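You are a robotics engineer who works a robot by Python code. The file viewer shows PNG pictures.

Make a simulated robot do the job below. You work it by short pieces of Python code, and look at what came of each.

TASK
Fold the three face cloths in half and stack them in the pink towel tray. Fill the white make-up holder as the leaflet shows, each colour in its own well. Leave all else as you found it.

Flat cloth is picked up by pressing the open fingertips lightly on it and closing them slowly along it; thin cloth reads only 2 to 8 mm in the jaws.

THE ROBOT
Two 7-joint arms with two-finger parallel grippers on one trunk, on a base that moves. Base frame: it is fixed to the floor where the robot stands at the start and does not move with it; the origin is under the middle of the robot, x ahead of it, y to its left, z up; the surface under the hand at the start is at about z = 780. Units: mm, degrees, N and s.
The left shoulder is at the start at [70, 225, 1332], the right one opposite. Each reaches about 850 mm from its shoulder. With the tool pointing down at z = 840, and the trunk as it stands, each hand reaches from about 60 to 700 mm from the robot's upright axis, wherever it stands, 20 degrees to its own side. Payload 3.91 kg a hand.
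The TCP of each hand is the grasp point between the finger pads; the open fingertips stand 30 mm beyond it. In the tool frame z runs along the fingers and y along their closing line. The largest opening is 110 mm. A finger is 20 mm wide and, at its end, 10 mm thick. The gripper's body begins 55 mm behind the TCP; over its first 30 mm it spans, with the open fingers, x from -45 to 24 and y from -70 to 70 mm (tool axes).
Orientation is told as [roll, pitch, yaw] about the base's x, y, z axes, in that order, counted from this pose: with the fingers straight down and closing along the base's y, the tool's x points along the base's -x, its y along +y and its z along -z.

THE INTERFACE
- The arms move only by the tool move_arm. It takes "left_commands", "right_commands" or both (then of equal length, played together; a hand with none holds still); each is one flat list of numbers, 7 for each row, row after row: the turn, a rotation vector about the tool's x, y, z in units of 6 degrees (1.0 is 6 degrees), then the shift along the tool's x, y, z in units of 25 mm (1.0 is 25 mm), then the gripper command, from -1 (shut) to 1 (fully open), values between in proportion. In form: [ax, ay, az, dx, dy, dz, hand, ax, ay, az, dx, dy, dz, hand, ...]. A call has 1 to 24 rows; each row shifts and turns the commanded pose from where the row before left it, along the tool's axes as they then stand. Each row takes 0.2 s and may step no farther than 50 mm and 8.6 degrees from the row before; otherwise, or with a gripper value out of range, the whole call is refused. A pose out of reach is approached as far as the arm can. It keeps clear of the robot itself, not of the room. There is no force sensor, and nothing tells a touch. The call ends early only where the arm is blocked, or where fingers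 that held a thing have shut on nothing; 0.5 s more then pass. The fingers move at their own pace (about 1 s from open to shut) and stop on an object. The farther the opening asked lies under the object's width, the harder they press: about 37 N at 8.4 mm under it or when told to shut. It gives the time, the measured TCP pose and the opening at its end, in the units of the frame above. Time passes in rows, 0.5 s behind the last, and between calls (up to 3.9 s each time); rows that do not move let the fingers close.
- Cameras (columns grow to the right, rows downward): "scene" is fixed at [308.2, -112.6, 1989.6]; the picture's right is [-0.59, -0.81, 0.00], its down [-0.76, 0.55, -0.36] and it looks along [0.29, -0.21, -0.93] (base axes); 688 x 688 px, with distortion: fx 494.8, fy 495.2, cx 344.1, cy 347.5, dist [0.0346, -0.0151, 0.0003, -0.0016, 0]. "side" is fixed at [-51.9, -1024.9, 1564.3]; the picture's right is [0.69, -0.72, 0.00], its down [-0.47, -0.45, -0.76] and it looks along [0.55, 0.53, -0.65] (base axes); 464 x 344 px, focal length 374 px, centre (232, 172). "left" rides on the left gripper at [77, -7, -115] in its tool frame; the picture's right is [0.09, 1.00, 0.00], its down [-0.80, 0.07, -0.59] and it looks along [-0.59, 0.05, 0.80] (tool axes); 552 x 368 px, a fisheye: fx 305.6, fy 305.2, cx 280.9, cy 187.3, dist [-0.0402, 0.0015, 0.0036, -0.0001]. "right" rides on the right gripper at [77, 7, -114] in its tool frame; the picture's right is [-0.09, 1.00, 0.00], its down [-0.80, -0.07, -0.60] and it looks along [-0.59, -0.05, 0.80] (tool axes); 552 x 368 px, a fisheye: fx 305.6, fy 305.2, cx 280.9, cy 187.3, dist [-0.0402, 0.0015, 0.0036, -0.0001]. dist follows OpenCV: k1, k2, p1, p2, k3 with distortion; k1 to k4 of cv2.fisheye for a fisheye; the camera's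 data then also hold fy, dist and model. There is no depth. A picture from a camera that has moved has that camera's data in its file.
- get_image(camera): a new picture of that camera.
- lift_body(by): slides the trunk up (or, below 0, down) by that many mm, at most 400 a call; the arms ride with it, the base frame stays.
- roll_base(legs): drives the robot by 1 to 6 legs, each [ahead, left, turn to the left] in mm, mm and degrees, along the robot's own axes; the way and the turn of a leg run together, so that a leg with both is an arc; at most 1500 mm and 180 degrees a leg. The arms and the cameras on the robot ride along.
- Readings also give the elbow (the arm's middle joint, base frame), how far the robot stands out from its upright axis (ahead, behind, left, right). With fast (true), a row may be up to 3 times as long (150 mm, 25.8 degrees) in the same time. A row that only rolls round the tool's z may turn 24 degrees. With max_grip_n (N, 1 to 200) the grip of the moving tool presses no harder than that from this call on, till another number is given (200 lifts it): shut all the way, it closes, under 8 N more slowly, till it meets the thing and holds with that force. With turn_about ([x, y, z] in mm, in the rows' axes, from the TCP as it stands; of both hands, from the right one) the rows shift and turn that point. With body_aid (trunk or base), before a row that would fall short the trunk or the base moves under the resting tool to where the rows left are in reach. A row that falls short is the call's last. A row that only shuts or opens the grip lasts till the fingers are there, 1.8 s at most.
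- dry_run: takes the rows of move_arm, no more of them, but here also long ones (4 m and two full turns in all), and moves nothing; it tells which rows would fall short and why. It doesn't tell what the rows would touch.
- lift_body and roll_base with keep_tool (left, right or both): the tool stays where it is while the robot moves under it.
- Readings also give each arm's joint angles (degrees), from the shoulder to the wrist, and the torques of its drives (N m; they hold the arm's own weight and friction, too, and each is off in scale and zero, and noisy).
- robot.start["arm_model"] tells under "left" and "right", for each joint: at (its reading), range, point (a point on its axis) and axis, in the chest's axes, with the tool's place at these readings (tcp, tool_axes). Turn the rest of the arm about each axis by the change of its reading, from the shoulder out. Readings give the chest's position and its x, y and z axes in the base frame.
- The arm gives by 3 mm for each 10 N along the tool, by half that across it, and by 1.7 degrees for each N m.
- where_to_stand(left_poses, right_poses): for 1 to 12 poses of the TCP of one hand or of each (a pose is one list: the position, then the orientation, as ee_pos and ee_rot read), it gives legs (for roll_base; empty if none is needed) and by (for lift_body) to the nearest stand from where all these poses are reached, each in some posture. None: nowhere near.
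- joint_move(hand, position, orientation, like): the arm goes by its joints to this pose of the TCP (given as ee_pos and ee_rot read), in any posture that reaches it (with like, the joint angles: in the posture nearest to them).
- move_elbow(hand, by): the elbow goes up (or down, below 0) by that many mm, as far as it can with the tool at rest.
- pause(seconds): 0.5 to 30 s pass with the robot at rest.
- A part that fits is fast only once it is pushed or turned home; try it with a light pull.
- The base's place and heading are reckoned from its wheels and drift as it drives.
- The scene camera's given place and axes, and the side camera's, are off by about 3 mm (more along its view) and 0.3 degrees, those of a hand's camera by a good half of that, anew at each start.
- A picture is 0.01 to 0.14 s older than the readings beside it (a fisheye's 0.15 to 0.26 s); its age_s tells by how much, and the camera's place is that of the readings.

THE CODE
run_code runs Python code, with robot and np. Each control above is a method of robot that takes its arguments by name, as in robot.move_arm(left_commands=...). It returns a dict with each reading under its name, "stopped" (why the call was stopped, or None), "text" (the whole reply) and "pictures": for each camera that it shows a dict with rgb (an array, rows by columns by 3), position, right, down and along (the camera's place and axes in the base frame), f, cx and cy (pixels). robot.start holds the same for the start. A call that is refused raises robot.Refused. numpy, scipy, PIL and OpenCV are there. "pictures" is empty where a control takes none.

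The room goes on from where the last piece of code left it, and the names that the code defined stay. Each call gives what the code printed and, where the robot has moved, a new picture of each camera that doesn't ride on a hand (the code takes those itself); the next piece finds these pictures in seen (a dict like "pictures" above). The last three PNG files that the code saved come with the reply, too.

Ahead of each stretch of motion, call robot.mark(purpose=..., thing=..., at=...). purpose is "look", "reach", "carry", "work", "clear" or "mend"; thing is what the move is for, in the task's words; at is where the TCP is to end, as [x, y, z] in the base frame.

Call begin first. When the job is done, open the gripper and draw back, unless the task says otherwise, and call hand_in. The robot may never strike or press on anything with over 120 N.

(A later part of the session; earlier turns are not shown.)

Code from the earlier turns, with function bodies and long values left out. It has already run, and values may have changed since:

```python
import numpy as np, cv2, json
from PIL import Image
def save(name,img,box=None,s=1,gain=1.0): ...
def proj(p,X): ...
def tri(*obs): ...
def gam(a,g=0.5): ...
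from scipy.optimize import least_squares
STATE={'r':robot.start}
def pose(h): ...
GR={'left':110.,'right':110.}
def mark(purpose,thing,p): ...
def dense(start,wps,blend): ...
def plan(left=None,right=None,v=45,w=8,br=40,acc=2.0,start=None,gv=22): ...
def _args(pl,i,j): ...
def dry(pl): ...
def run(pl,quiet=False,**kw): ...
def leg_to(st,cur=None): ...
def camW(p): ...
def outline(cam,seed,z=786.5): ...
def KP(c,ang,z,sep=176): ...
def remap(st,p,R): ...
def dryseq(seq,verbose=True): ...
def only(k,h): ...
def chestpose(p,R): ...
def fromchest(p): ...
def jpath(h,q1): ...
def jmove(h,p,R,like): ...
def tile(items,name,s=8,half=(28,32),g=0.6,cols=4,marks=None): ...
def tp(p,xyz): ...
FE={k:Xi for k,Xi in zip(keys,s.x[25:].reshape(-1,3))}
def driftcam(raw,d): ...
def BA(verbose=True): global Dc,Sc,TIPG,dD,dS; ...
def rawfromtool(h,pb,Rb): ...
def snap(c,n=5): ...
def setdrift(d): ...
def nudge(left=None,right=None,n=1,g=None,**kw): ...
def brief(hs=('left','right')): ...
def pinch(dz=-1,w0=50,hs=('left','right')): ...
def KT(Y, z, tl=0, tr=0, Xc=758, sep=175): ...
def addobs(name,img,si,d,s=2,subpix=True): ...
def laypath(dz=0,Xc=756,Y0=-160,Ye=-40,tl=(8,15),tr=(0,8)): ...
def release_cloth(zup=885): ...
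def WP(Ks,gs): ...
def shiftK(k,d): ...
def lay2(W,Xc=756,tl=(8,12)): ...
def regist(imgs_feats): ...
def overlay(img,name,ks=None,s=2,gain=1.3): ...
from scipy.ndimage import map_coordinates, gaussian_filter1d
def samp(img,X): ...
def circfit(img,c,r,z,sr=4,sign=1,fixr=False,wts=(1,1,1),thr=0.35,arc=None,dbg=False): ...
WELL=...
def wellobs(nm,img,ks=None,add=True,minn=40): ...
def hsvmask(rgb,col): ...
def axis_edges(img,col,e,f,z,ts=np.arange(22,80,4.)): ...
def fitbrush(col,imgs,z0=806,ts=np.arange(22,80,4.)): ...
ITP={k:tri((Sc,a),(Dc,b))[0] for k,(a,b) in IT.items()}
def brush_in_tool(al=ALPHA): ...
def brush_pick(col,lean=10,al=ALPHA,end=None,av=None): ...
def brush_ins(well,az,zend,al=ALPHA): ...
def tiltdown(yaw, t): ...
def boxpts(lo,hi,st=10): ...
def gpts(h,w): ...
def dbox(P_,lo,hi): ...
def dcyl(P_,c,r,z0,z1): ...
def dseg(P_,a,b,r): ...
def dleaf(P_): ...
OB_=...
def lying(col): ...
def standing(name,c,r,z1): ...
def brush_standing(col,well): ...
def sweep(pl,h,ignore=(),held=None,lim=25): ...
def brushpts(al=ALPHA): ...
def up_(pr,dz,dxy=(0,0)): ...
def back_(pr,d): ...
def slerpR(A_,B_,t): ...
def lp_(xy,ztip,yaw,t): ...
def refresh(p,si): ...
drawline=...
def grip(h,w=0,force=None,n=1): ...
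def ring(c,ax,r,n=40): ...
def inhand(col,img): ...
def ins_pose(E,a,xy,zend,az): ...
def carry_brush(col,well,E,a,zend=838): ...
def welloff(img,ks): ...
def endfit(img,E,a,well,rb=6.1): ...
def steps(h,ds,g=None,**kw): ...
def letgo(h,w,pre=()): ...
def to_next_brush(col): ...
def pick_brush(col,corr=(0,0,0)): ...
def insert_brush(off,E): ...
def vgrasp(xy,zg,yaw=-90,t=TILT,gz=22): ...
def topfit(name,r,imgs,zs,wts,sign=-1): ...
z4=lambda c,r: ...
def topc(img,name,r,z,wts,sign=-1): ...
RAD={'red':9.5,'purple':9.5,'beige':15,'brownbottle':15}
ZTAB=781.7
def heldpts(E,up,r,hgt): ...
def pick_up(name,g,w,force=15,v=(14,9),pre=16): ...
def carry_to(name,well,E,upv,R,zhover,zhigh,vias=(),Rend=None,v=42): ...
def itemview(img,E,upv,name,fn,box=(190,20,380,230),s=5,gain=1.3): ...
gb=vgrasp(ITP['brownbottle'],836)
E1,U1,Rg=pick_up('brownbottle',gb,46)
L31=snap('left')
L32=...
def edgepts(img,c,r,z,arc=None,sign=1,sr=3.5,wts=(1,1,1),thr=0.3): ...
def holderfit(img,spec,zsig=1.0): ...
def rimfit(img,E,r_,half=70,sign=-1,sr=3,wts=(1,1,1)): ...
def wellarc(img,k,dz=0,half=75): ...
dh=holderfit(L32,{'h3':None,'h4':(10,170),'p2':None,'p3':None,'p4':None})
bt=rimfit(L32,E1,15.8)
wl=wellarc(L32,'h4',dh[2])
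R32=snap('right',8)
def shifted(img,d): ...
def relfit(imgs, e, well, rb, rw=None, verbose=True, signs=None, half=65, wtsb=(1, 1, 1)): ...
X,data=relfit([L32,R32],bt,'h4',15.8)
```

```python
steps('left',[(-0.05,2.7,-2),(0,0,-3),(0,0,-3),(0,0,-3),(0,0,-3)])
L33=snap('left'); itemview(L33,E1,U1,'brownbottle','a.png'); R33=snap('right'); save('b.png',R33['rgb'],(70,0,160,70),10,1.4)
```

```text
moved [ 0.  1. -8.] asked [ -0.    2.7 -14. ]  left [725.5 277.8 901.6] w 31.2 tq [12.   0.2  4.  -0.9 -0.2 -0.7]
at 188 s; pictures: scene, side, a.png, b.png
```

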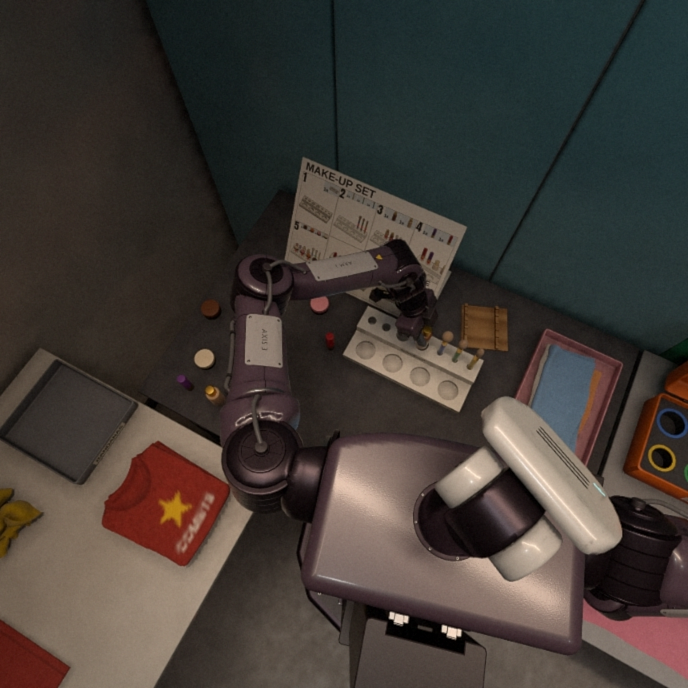

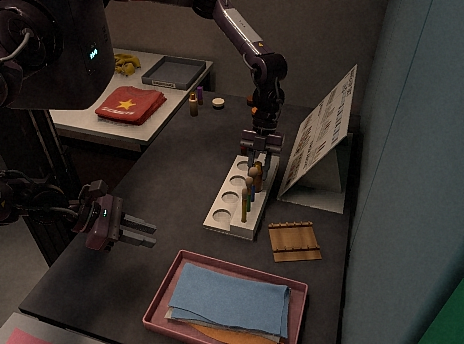

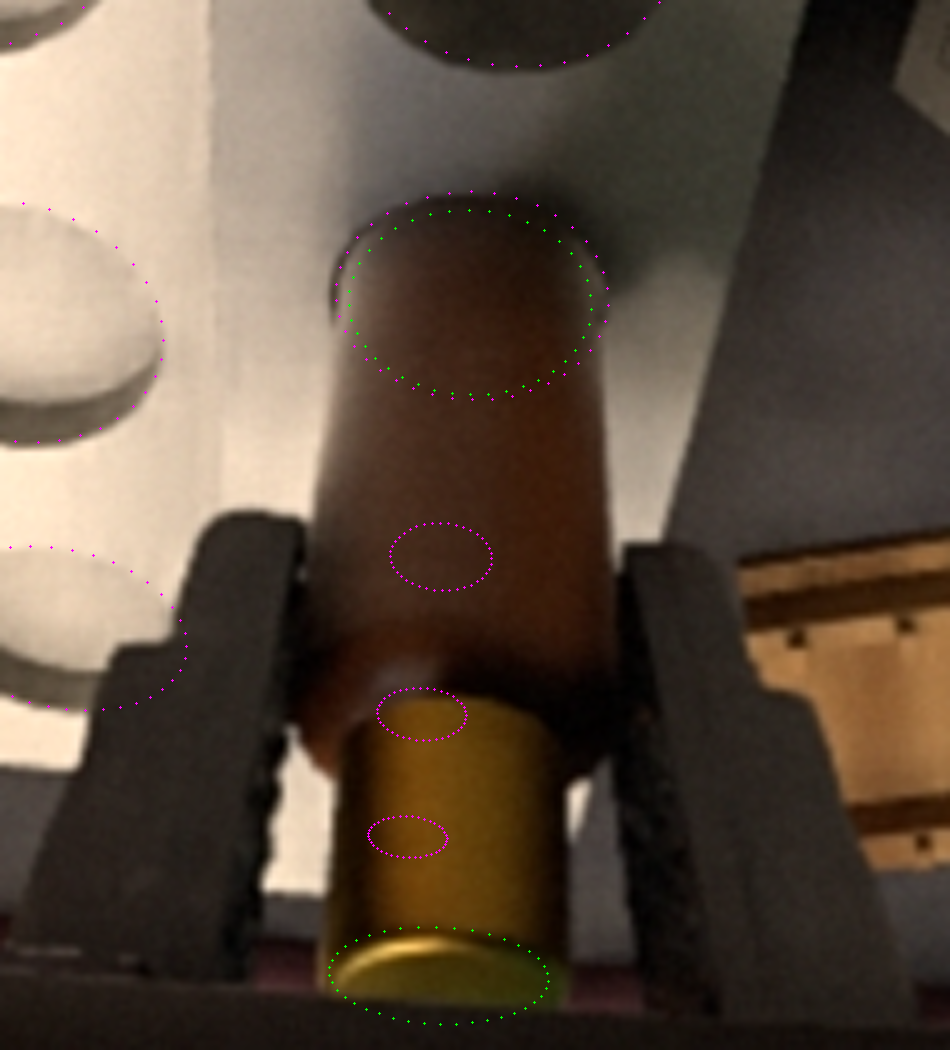

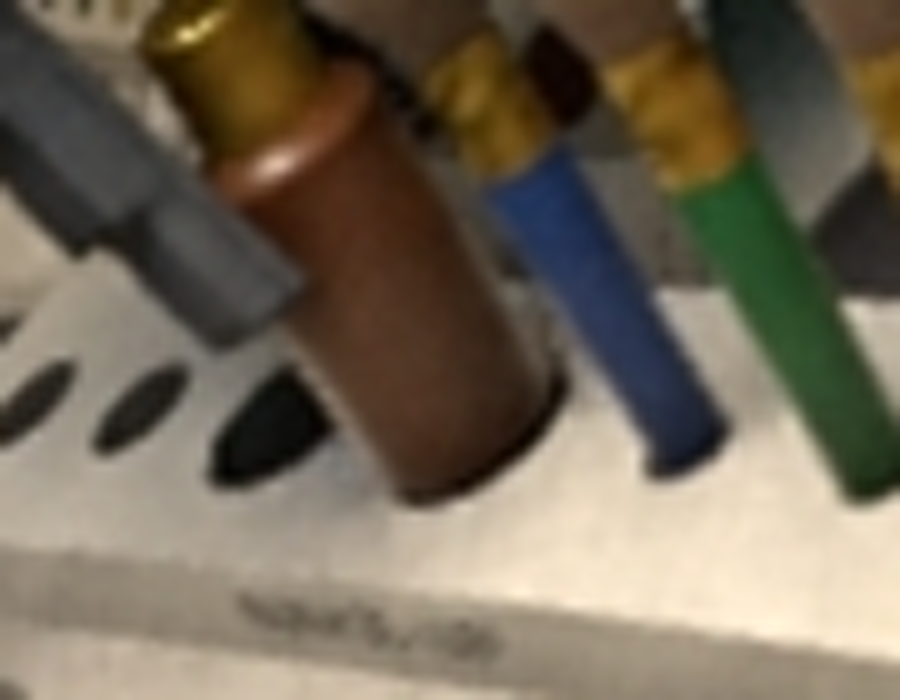

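```python
mark('mend','brown bottle',pose('left')[0]+[0,0,1])
steps('left',[(0,0,3.5),(0,0,3.5)])
L34=snap('left',10); R34=snap('right',10)
save('a.png',gam(L34['rgb'],0.7),(245,45,325,105),13,1.3); save('b.png',gam(R34['rgb'],0.7),(95,20,145,60),20,1.2)
p,R=pose('left'); print((p+R@E1).round(2)); dh=holderfit(L34,{'h3':None,'p2':None,'p3':None,'p4':None})
```

```text
moved [-0.5  1.3  0.2] asked [0. 0. 7.]  left [725.  279.2 901.8] w 31.2 tq [17.3 -1.2  8.   0.9  0.6  0.1]
[724.56 271.08 826.79]
holder shift [-1.72 -0.27 -1.01] {'h3': (32, 30), 'p2': (31, 27), 'p3': (53, 50), 'p4': (33, 23)}
at 189 s; pictures: scene, side, a.png, b.png
```

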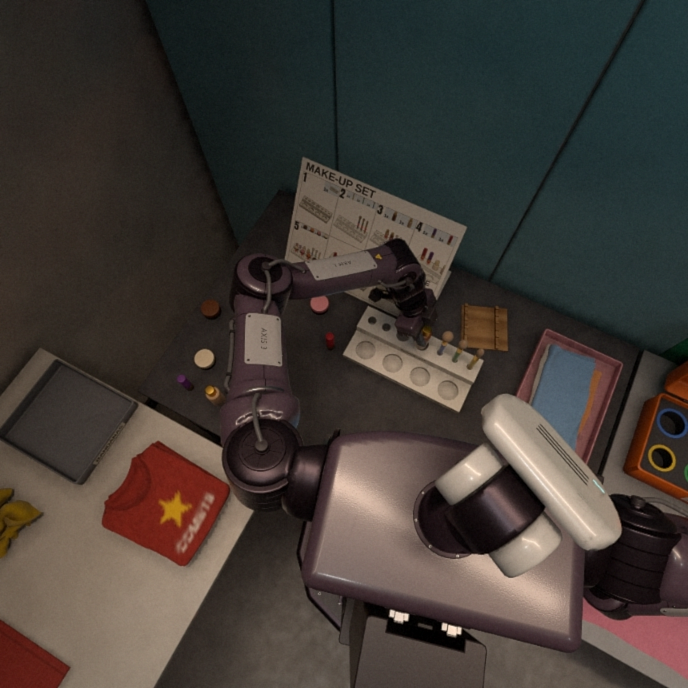

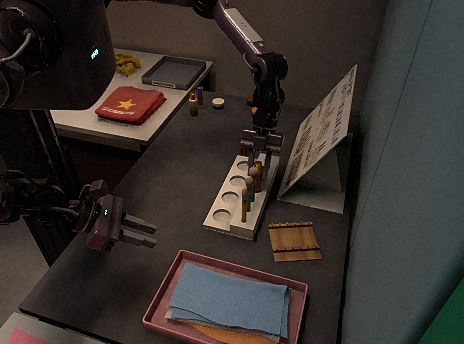

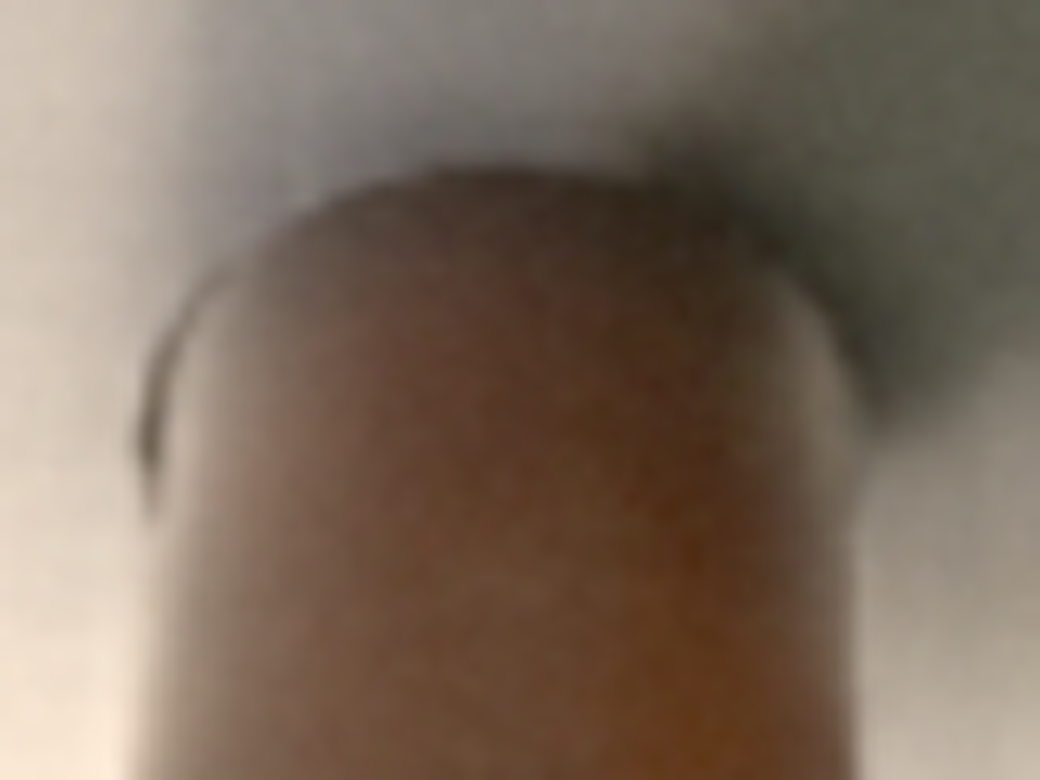

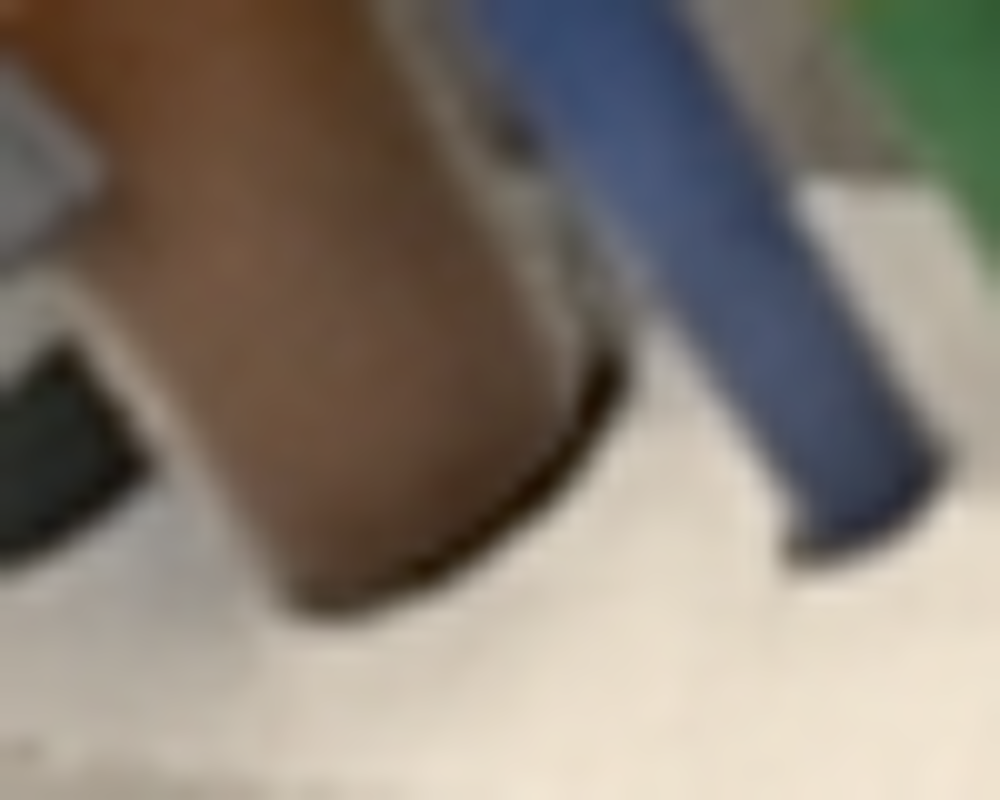

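```python
steps('left',[(-0.6,-2.0,0.6)])
L34=snap('left',10); R34=snap('right',10)
save('a.png',gam(L34['rgb'],0.7),(245,45,325,105),13,1.3); save('b.png',gam(R34['rgb'],0.7),(95,20,145,60),20,1.2)
p,R=pose('left'); print((p+R@E1).round(2)); dh=holderfit(L34,{'h3':None,'p2':None,'p3':None,'p4':None}); _=welloff(R34,['p1','p2','p3','p4'])
```

```text
moved [-0.1 -1.6  0.9] asked [-0.6 -2.   0.6]  left [724.9 277.6 902.7] w 31.2 tq [16.8 -2.4  8.4  0.6  0.6  0.4]
[724.57 269.6  827.68]
holder shift [-0.67 -0.31 -0.77] {'h3': (31, 27), 'p2': (32, 30), 'p3': (53, 52), 'p4': (33, 28)}
p1 [-1.43  2.12] 26 | p2 [-1.38  2.23] 31 | p3 [-1.3   1.89] 40 | p4 [-1.18  1.97] 47 |
at 189 s; pictures: scene, side, a.png, b.png
```

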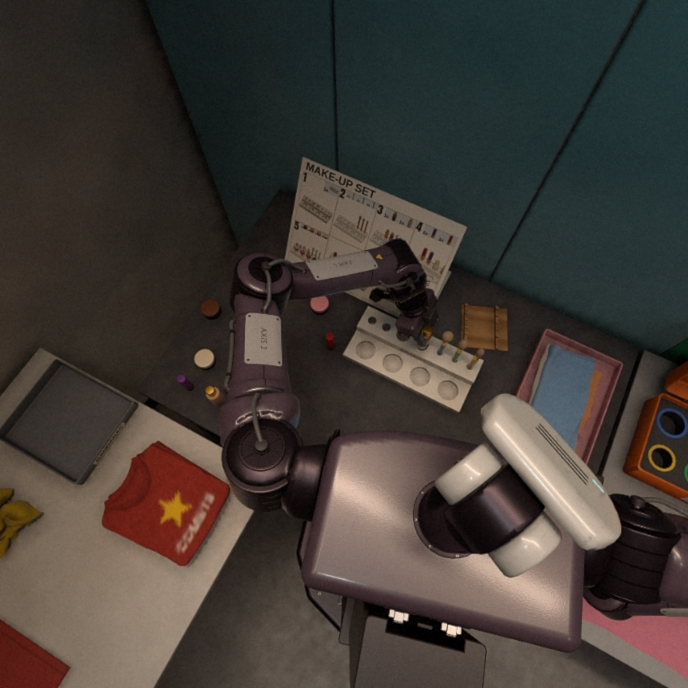

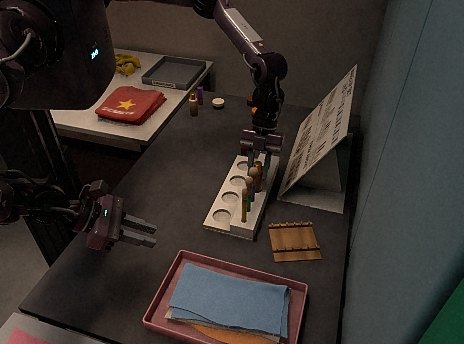

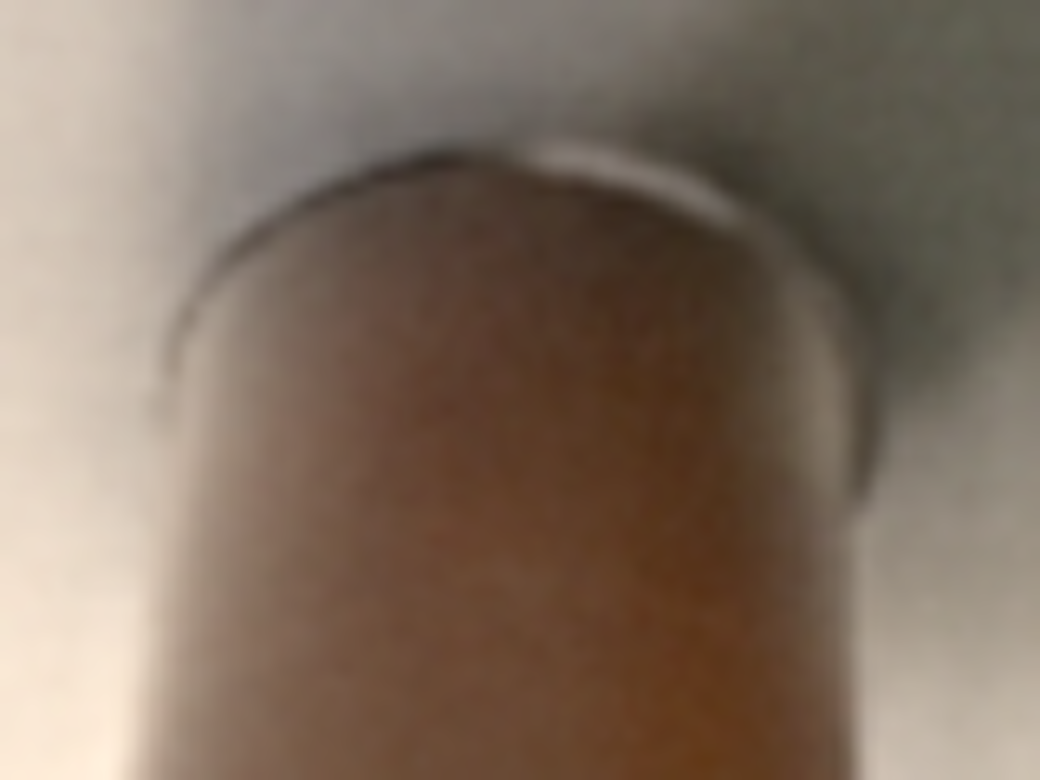

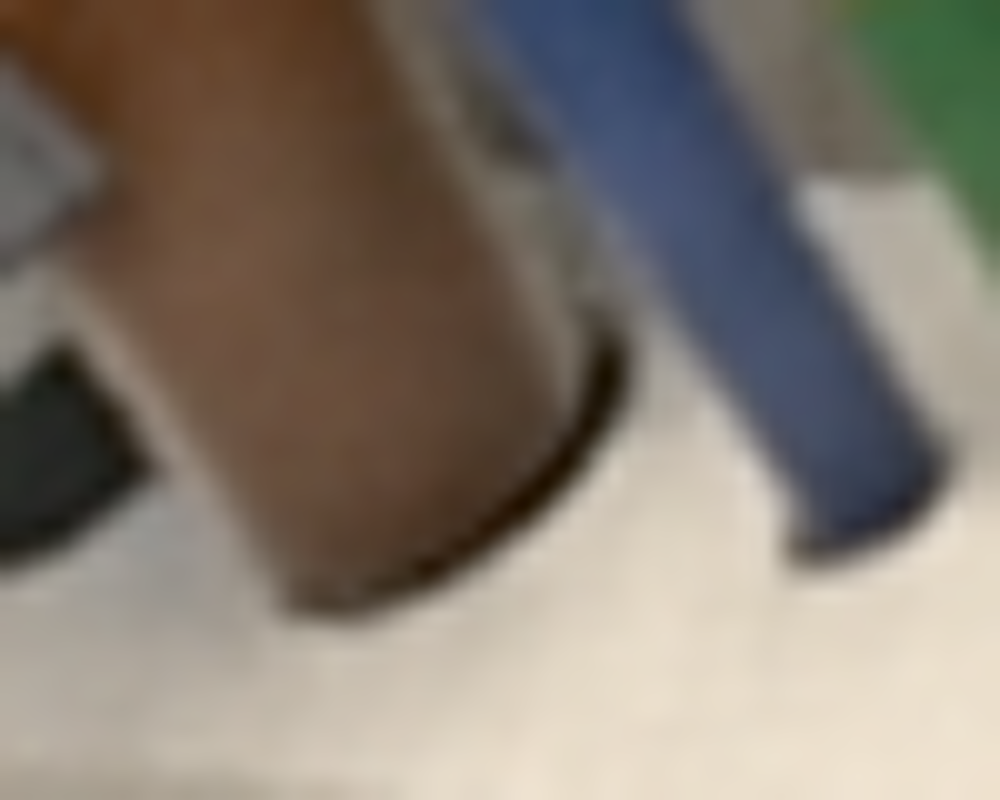

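```python
mark('carry','brown bottle',pose('left')[0]+[0,0,-38])
p0=pose('left')[0]
steps('left',[(0.25,-0.4,-1),(0,0,-2),(0,0,-3)])
if abs(pose('left')[0][2]-p0[2]+6)<1.3:
    steps('left',[(0,0,-7),(0,0,-9),(0,0,-8),(0,0,-5),(0,0,-2.5)]); p,R=pose('left'); print('bottom',(p+R@E1).round(1))
L33=snap('left'); itemview(L33,E1,U1,'brownbottle','a.png'); R33=snap('right'); save('b.png',R33['rgb'],(70,0,160,70),10,1.4)
```

```text
moved [ 0.3 -1.2 -6.4] asked [ 0.2 -0.4 -6. ]  left [725.2 276.3 896.3] w 31.2 tq [17.1 -1.   7.6  0.3  0.1 -0.2]
moved [ -0.3   0.  -31.1] asked [  0.    0.  -31.5]  left [724.9 276.3 865.2] w 31.2 tq [16.6 -1.2  6.8  0.  -0.  -0.2]
bottom [724.7 267.9 790.2]
at 192 s; pictures: scene, side, a.png, b.png
```

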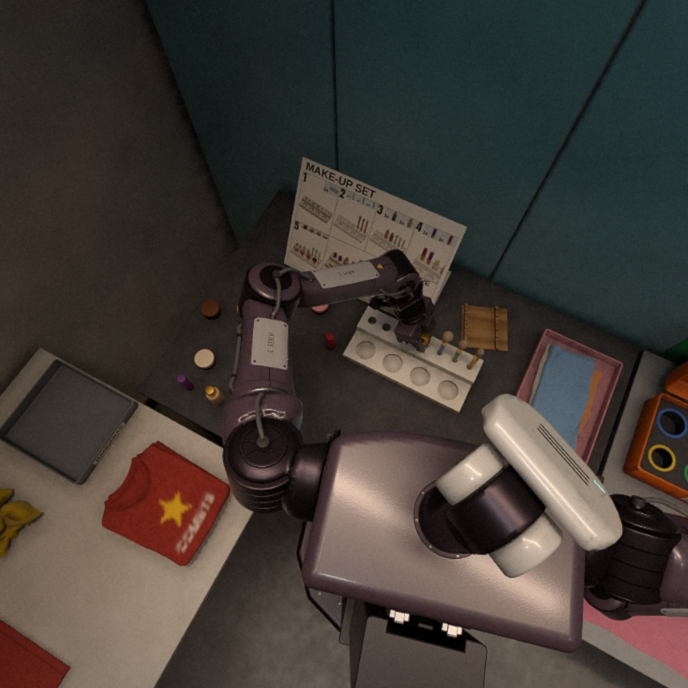

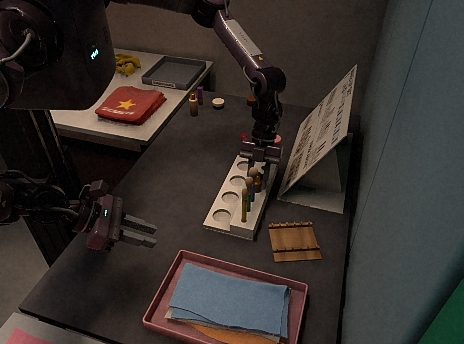

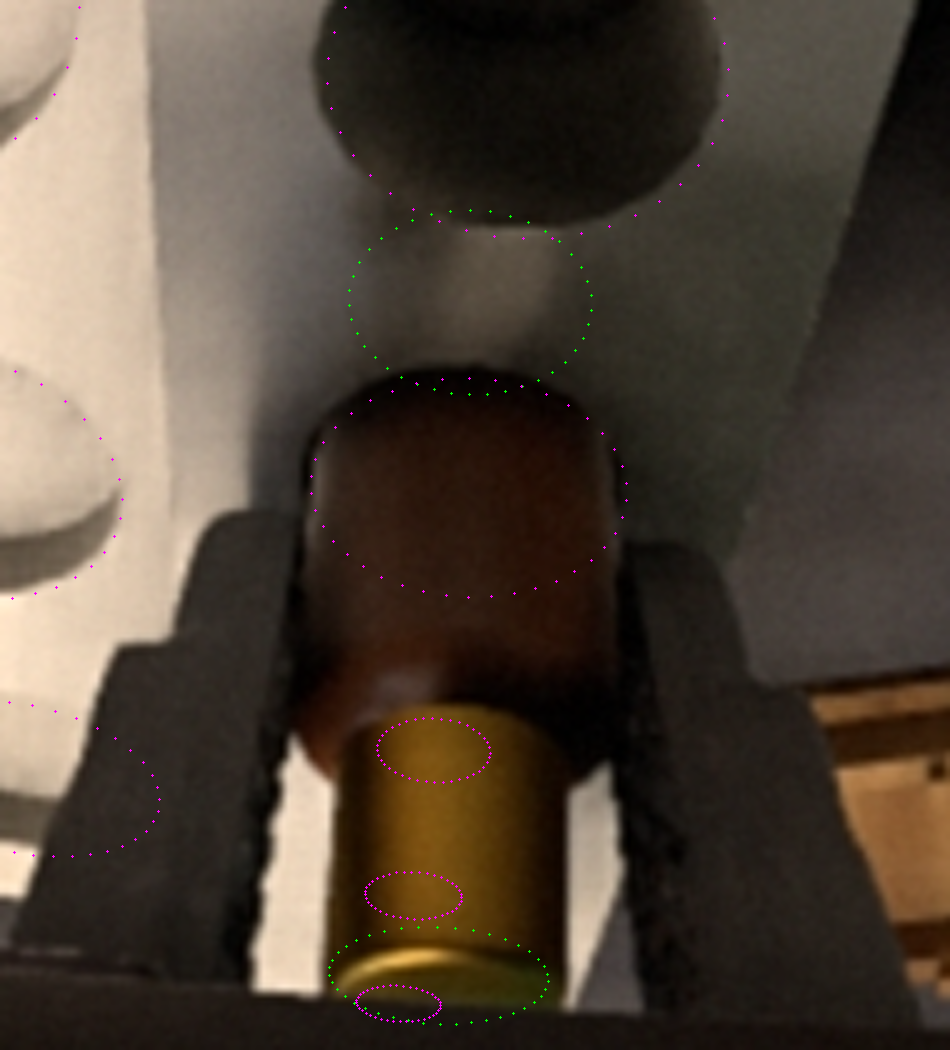

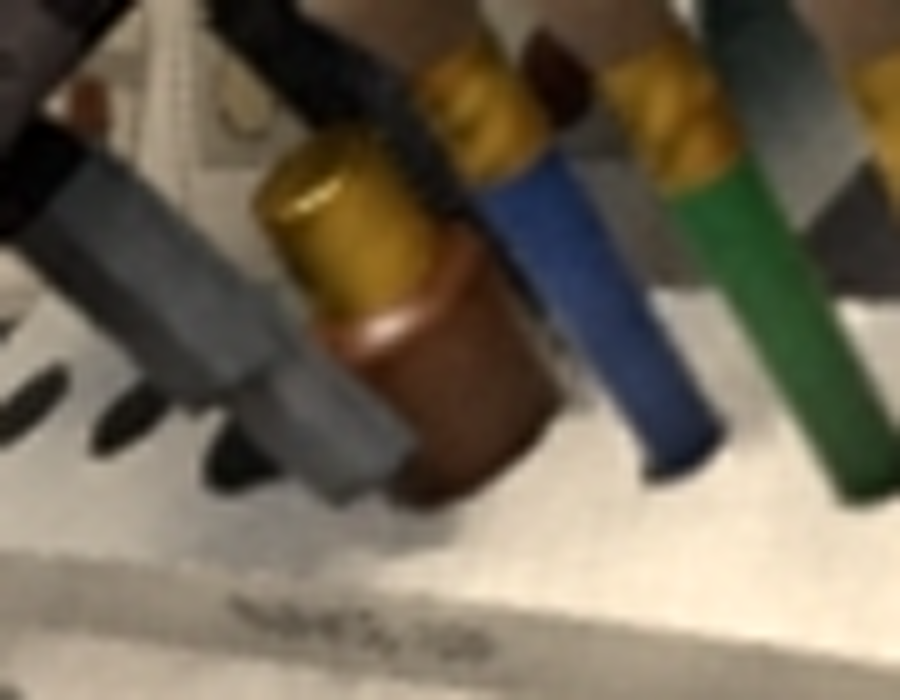

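```python
E1c=E1-U1*1.8
print('calib on first hover'); bt=rimfit(L32,E1c,15.8); wl=wellarc(L32,'h4'); print((wl-bt).round(2))
standing('brownbottle',FE['h4'],16.5,881)
mark('clear','brown bottle',back_(pose('left'),60)[0])
letgo('left',44,[(0,0,-1.2)])
ZTAB=780.0
def go_next(g,w,vias=(),back=62,hov=55,w0=None,br=None):
    c0=pose('left'); w0=GR['left'] if w0 is None else w0
    wp=[(*back_(c0,back),w0)]+[(np.array(q[:3],float),slerpR(c0[1],g[1],q[3] if len(q)>3 else .5),w) for q in vias]+[(*back_(g,hov+30),w),(*back_(g,hov),w)]
    pl=plan(left=wp,v=[24]+[44]*(len(vias)+1)+[22],br=br or [25]+[70]*len(vias)+[25]); r=dry(pl); b=sweep(pl,'left',lim=20); return pl,r,b
gb=vgrasp(ITP['beige'],836)
pl,r,b=go_next(gb,46,vias=[(600,450,945)])
if 'every row' in r['text'] and min(v_[0] for v_ in b.values())>3:
    mark('reach','beige bottle',gb[0]); run(pl)
    L35=snap('left')
    drawline(L35,np.vstack([ring(np.r_[ITP['beige'][:2],z],[0,0,1],r_) for z,r_ in((780,16),(846,16),(873.2,10))]+[ring(np.r_[ITP['purple'][:2],z],[0,0,1],9.5) for z in(780,854.6)]),'a.png',4,(170,0,400,220),gain=2)
    save('b.png',snap('right')['rgb'],(40,0,220,140),6,1.3)
```

```text
calib on first hover
model bottom [725.12 268.9  832.78] seen (array([724.93769385, 268.81137313]), 15.8, 51)
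well h4 [725.46 269.08 824.77] seen (array([724.85737794, 271.453226  ]), 16.95, 41)
[-0.08  2.64 -8.01]
left [725.3 277.8 864.2] w 44.1 tq [17.2 -2.5  7.7  1.4  0.4  0.3]
dry 18 rows: every row is in reach
clear: finger/brownbottle 5@2, finger/holdertop 10@0, finger/beige 13@17
rows 18 err {'left': array([ 1.3, -0.5,  1.1])}
left [376.5 685.2 908.5] yaw -90.0 z-axis [-0.003 -0.373 -0.928] w 47.1 q [77, 94, -113, 88, -62, 22, -23] tq [4.65, 2.12, 6.95, -0.17, -0.28, 0.25, 0.12] elb [ 180.  651. 1326.]
t 197.1 stand [ 251.1  129.1   14.9 1332.2] stopped None
at 197 s; pictures: scene, side, a.png, b.png
```

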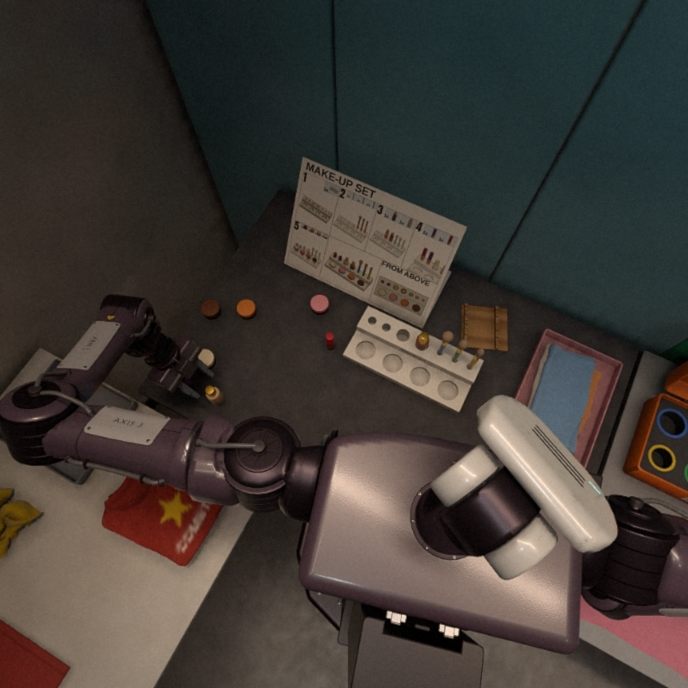

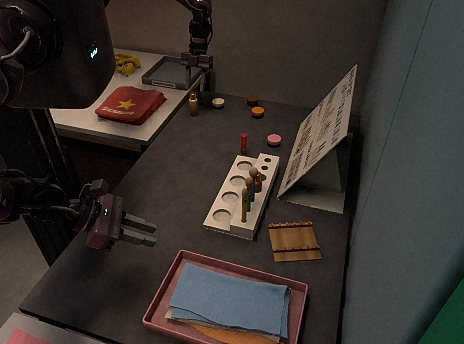

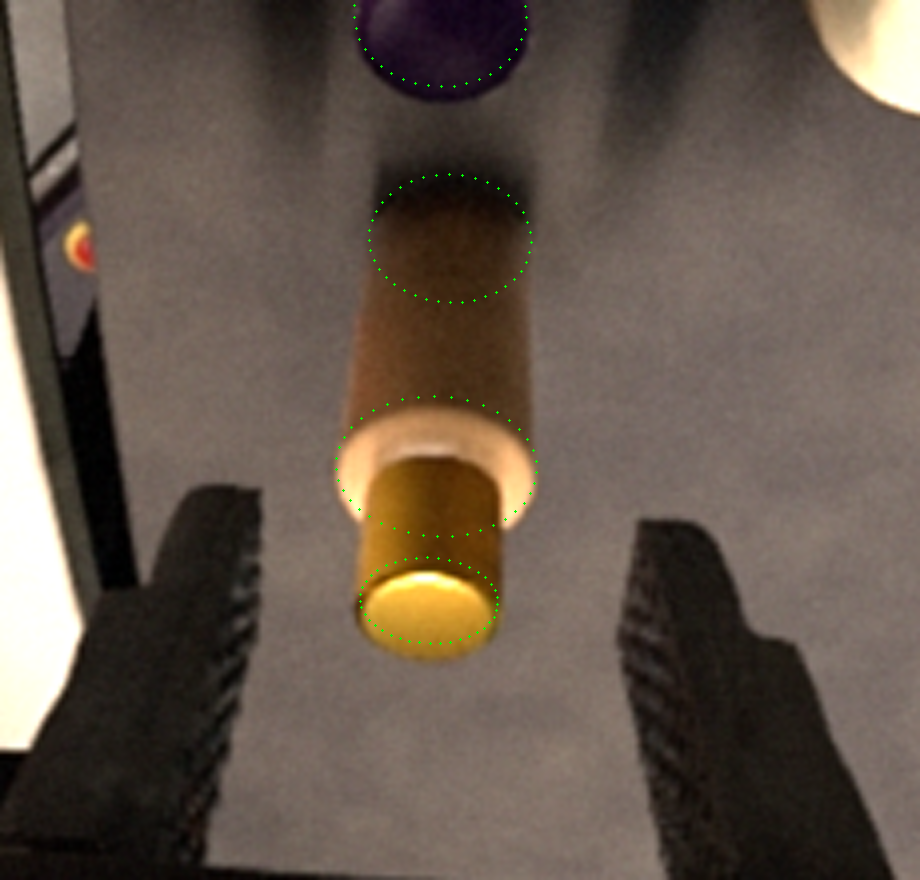

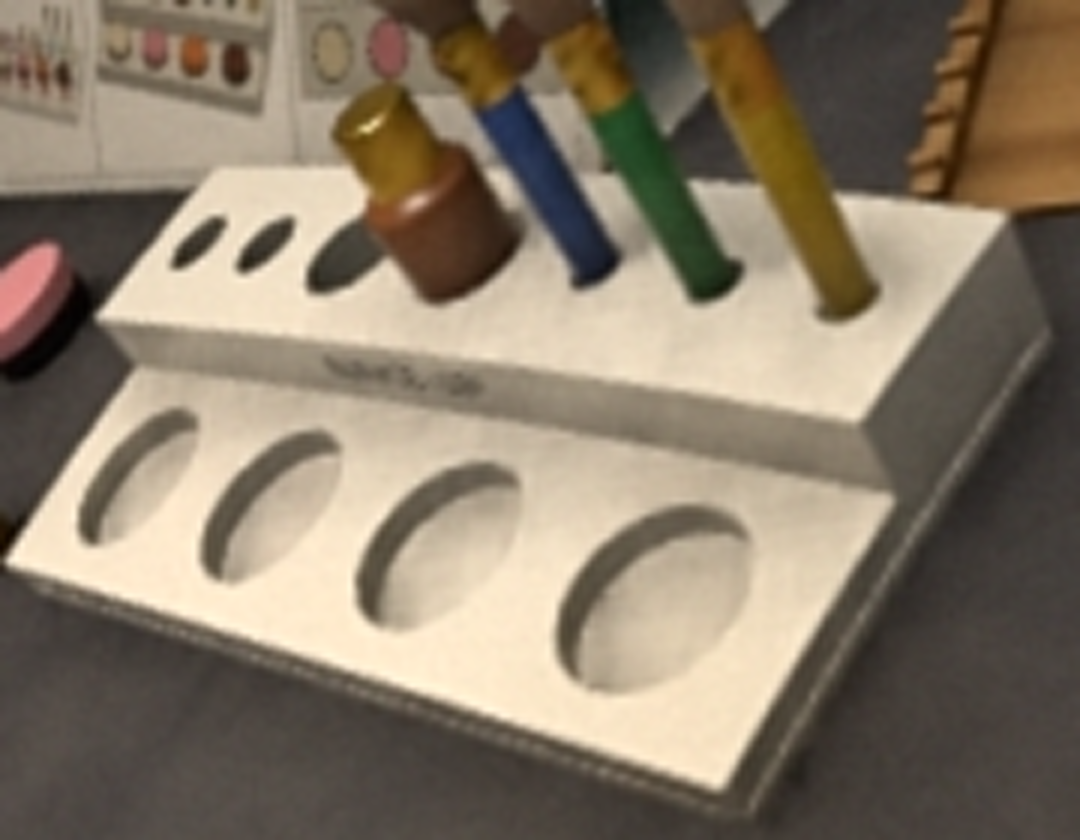

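```python
import inspect
print(list(OB_.keys()))
print(ITP, FE, RAD)
brief()
```

```text
['wall', 'table', 'tray', 'leaflet', 'holderlow', 'holdertop', 'case', 'pink', 'red', 'cream', 'brownpot', 'orangepot', 'purple', 'beige', 'b_blue', 'b_green', 'b_yellow', 'brownbottle']
{'pink': array([716.5, 557.3, 806.3]), 'red': array([627.4, 477.6, 854.7]), 'cream': array([446.6, 741.1, 806.3]), 'brownpot': array([570.8, 803.8, 806.3]), 'orangepot': array([615.4, 722. , 806.3]), 'purple': array([369.8, 739.7, 854.6]), 'beige': array([375.2, 656.9, 873.2]), 'brownbottle': array([518.9, 705.6, 873.3])} {'or_NR': array([327.53722276, 358.25744406, 784.65674768]), 'or_FR': array([579.36718032, 349.88562548, 784.59083937]), 'bl_NL': array([331.31996705, 327.78437406, 784.60596607]), 'bl_FL': array([583.61933833, 318.7236923 , 785.68419831]), 'bl_NR': array([325.79930231,  79.12344121, 784.69216435]), 'bl_FR': array([577.64327954,  70.03322605, 784.47251201]), 'wh_FL': array([581.81989234,  39.25597247, 784.59709298]), 'wh_NL': array([329.34974421,  47.845655  , 784.74111085]), 'wh_FR': array([ 575.93056891, -209.89284912,  784.6880849 ]), 'or_FL': array([585.21439609, 599.68064693, 784.61203598]), 'or_NL': array([332.98626538, 608.07146301, 784.61063687]), 'h1': array([726.24872816, 408.26506246, 824.8472025 ]), 'h7': array([724.38590636, 140.20695618, 824.82009954]), 'hFR': array([616.53061864, 116.86688996, 798.51118604]), 'hFL': array([616.80062463, 435.97299821, 799.69579341]), 'leafTL': array([ 937.24491324,  707.06279287, 1043.63898259]), 'leafTR': array([ 937.61211792,  289.20396583, 1048.77937763]), 'cream': array([446.42995085, 739.71799219, 806.49622566]), 'brown': array([570.96074359, 803.00487673, 805.84158835]), 'h6': array([724.71366281, 180.16104118, 824.84704688]), 'h5':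 array([725.13473923, 220.05045597, 824.82451961]), 'h4': array([725.45986901, 269.08418319, 824.76952727]), 'h3': array([725.89343613, 321.09957142, 824.77506783]), 'h2': array([725.93574595, 368.20577486, 824.84885408]), 'p4': array([654.78506256, 162.64247977, 798.53525915]), 'p3': array([655.294024  , 238.70587685, 798.45928555]), 'p2': array([655.75110693, 314.82196635, 798.5050523 ]), 'p1': array([656.15586728, 390.8254988 , 798.51151134])} {'red': 9.5, 'purple': 9.5, 'beige': 15, 'brownbottle': 15}
left [376.5 685.2 908.5] w 47.1 tq [ 4.6  2.1  7.  -0.2 -0.3  0.2] | right [559.5 -70.8 960.1] w 26.4 tq [0.6 6.9 0.8 4.8 1.1 0.7]
at 197 s; pictures: none, as the robot has not moved
```

```python
print(gb[0], pose('left')[0])
E,U,Rg=pick_up('beige',gb,46,force=15)
L36=snap('left',5)
itemview(L36,E,U,'beige','a.png')
save('b.png',L36['rgb'],None,2,1.2)
```

```text
[375.2        665.14134506 856.3980448 ] [376.52071125 685.20790432 908.5       ]
clear: finger/beige 7@2
left [375.8 665.  856.5] w 30.9 tq [ 4.   3.6  4.9 -0.  -0.3  0.2]
E [20.9 -0.8 74. ]
at 201 s; pictures: scene, side, a.png, b.png
```

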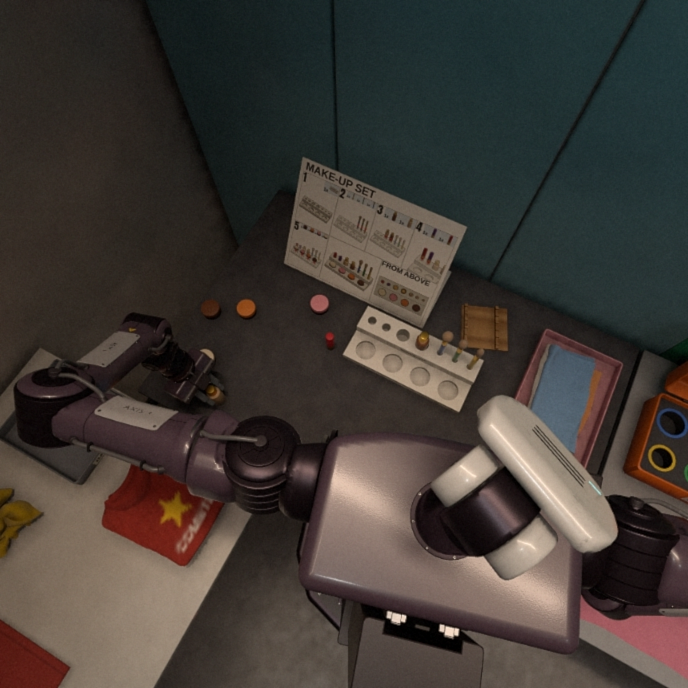

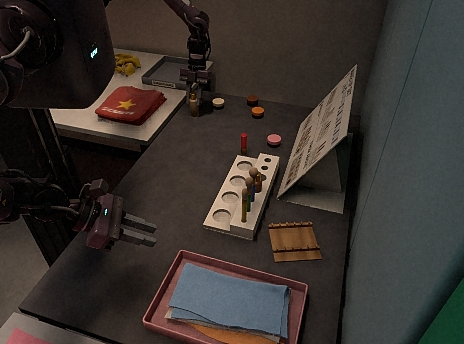

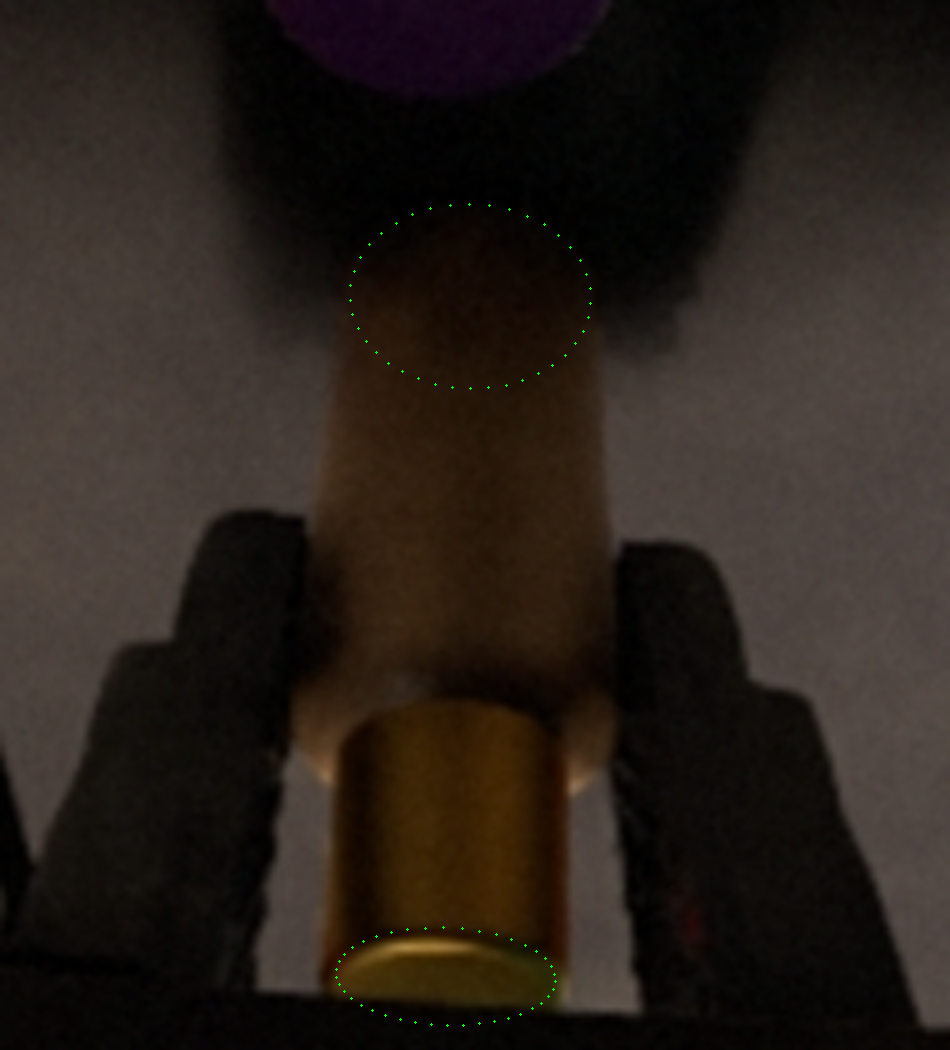

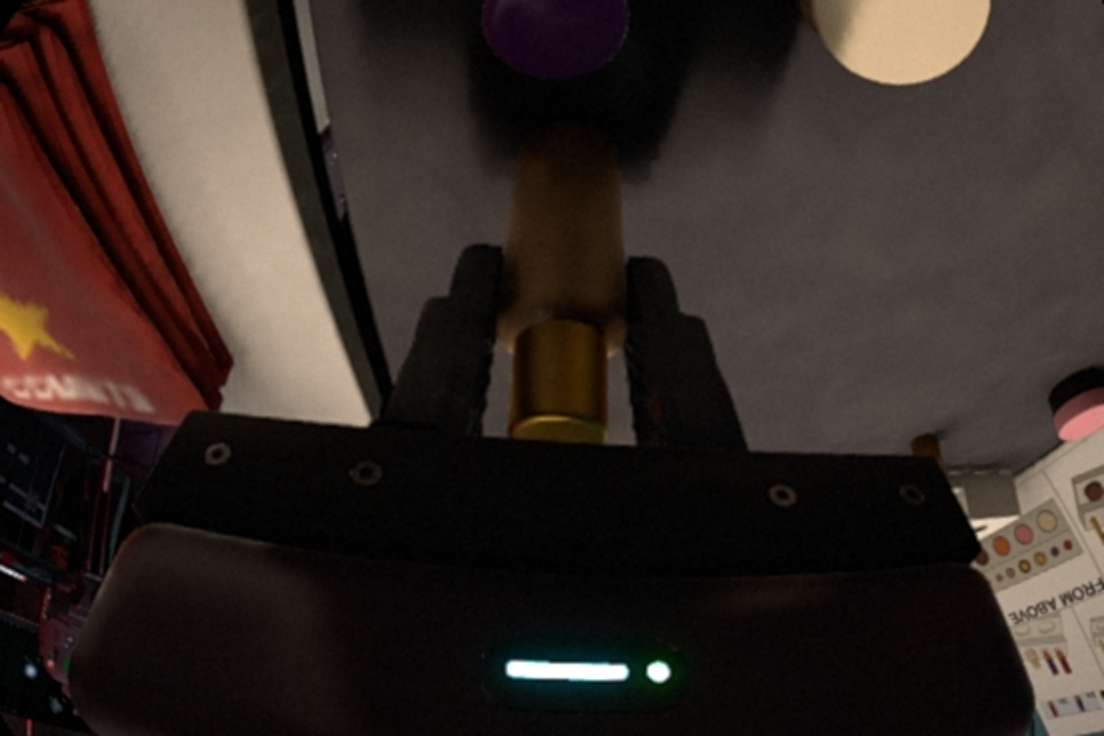

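```python
box=(235,40,330,225)
def crop(img,box,s,g=0.7): 
    a=gam(img['rgb'],g)[box[1]:box[3],box[0]:box[2]]; return cv2.resize(np.clip(a,0,255).astype(np.uint8),None,fx=s,fy=s,interpolation=cv2.INTER_CUBIC)
Image.fromarray(np.hstack([crop(L31,box,5),crop(L36,box,5),crop(L34,box,5)])).save('a.png')
pl,r,b,fin=carry_to('beige','h3',E,U,Rg,828.5,875,vias=[(600,450,880)])
print(r['text'][:200]); print(fin[0])
```

```text
dry 21 rows: every row is in reach
clear: held/table 1@0, held/holdertop 4@20
every row is in reach
[725.65976426 329.2272852  904.99739398]
at 201 s; pictures: scene, side, a.png
```

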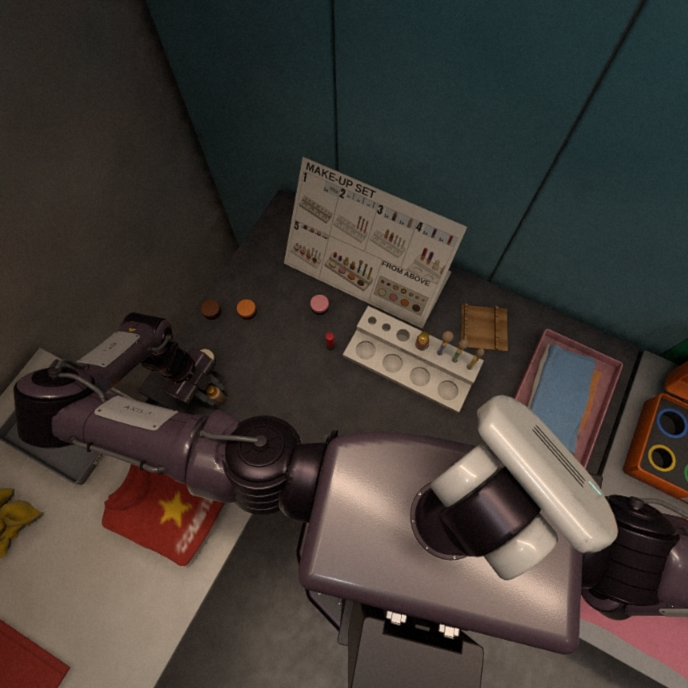

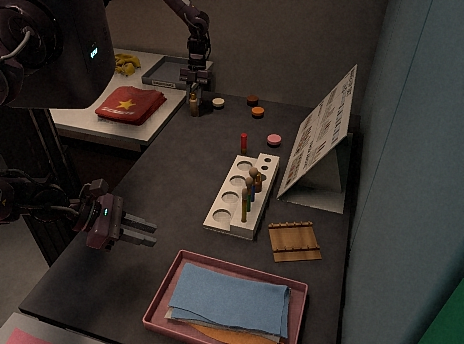

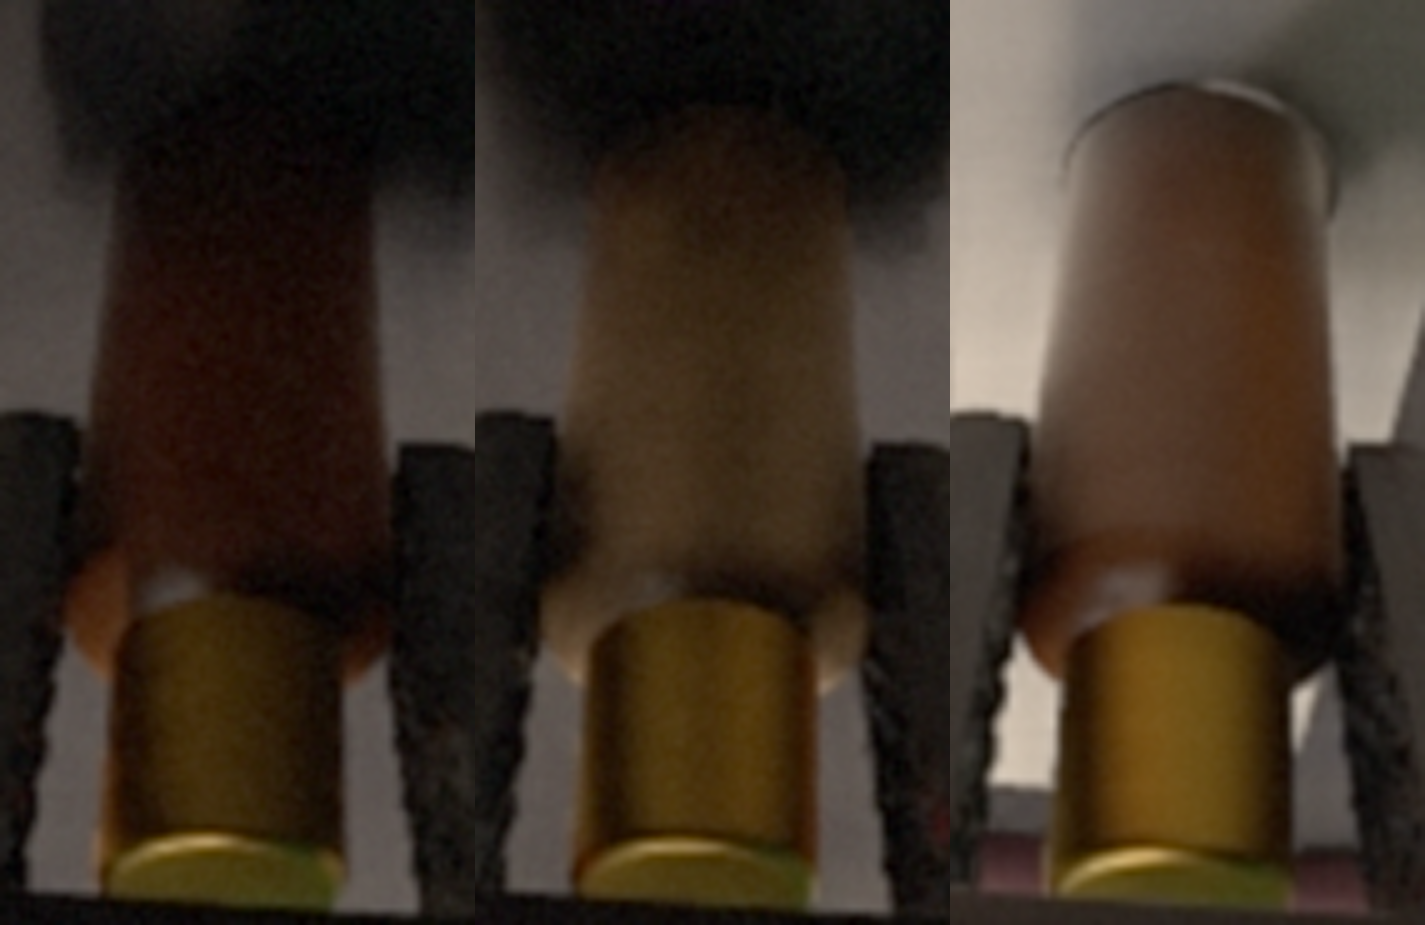

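```python
pl,r,b,fin=carry_to('beige','h3',E+Rg.T@np.array([0.3,0,0]),U,Rg,827.5,875,vias=[(600,450,880)])
mark('carry','beige bottle',fin[0]-[0,0,40]); run(pl); del OB_['beige']
L37=snap('left',5); R37=snap('right',5)
save('a.png',gam(L37['rgb'],0.7),(245,35,325,105),13)
save('b.png',gam(R37['rgb'],0.7),(40,0,220,140),6)
itemview(L37,E,U,'beige','c.png')
```

```text
dry 21 rows: every row is in reach
clear: held/table 1@0, held/holdertop 2@20
rows 21 err {'left': array([-0.7,  0.4,  0.4])}
left [724.6 329.7 904.4] yaw -90.1 z-axis [ 0.001 -0.37  -0.929] w 30.9 q [78, 28, -106, 76, -54, 13, 34] tq [17.62, -1.97, 8.16, 0.64, 0.37, 0.41, 0.07] elb [ 488.  551. 1271.]
t 206.5 stand [ 251.1  129.1   14.9 1333.8] stopped None
at 207 s; pictures: scene, side, a.png, b.png, c.png
```

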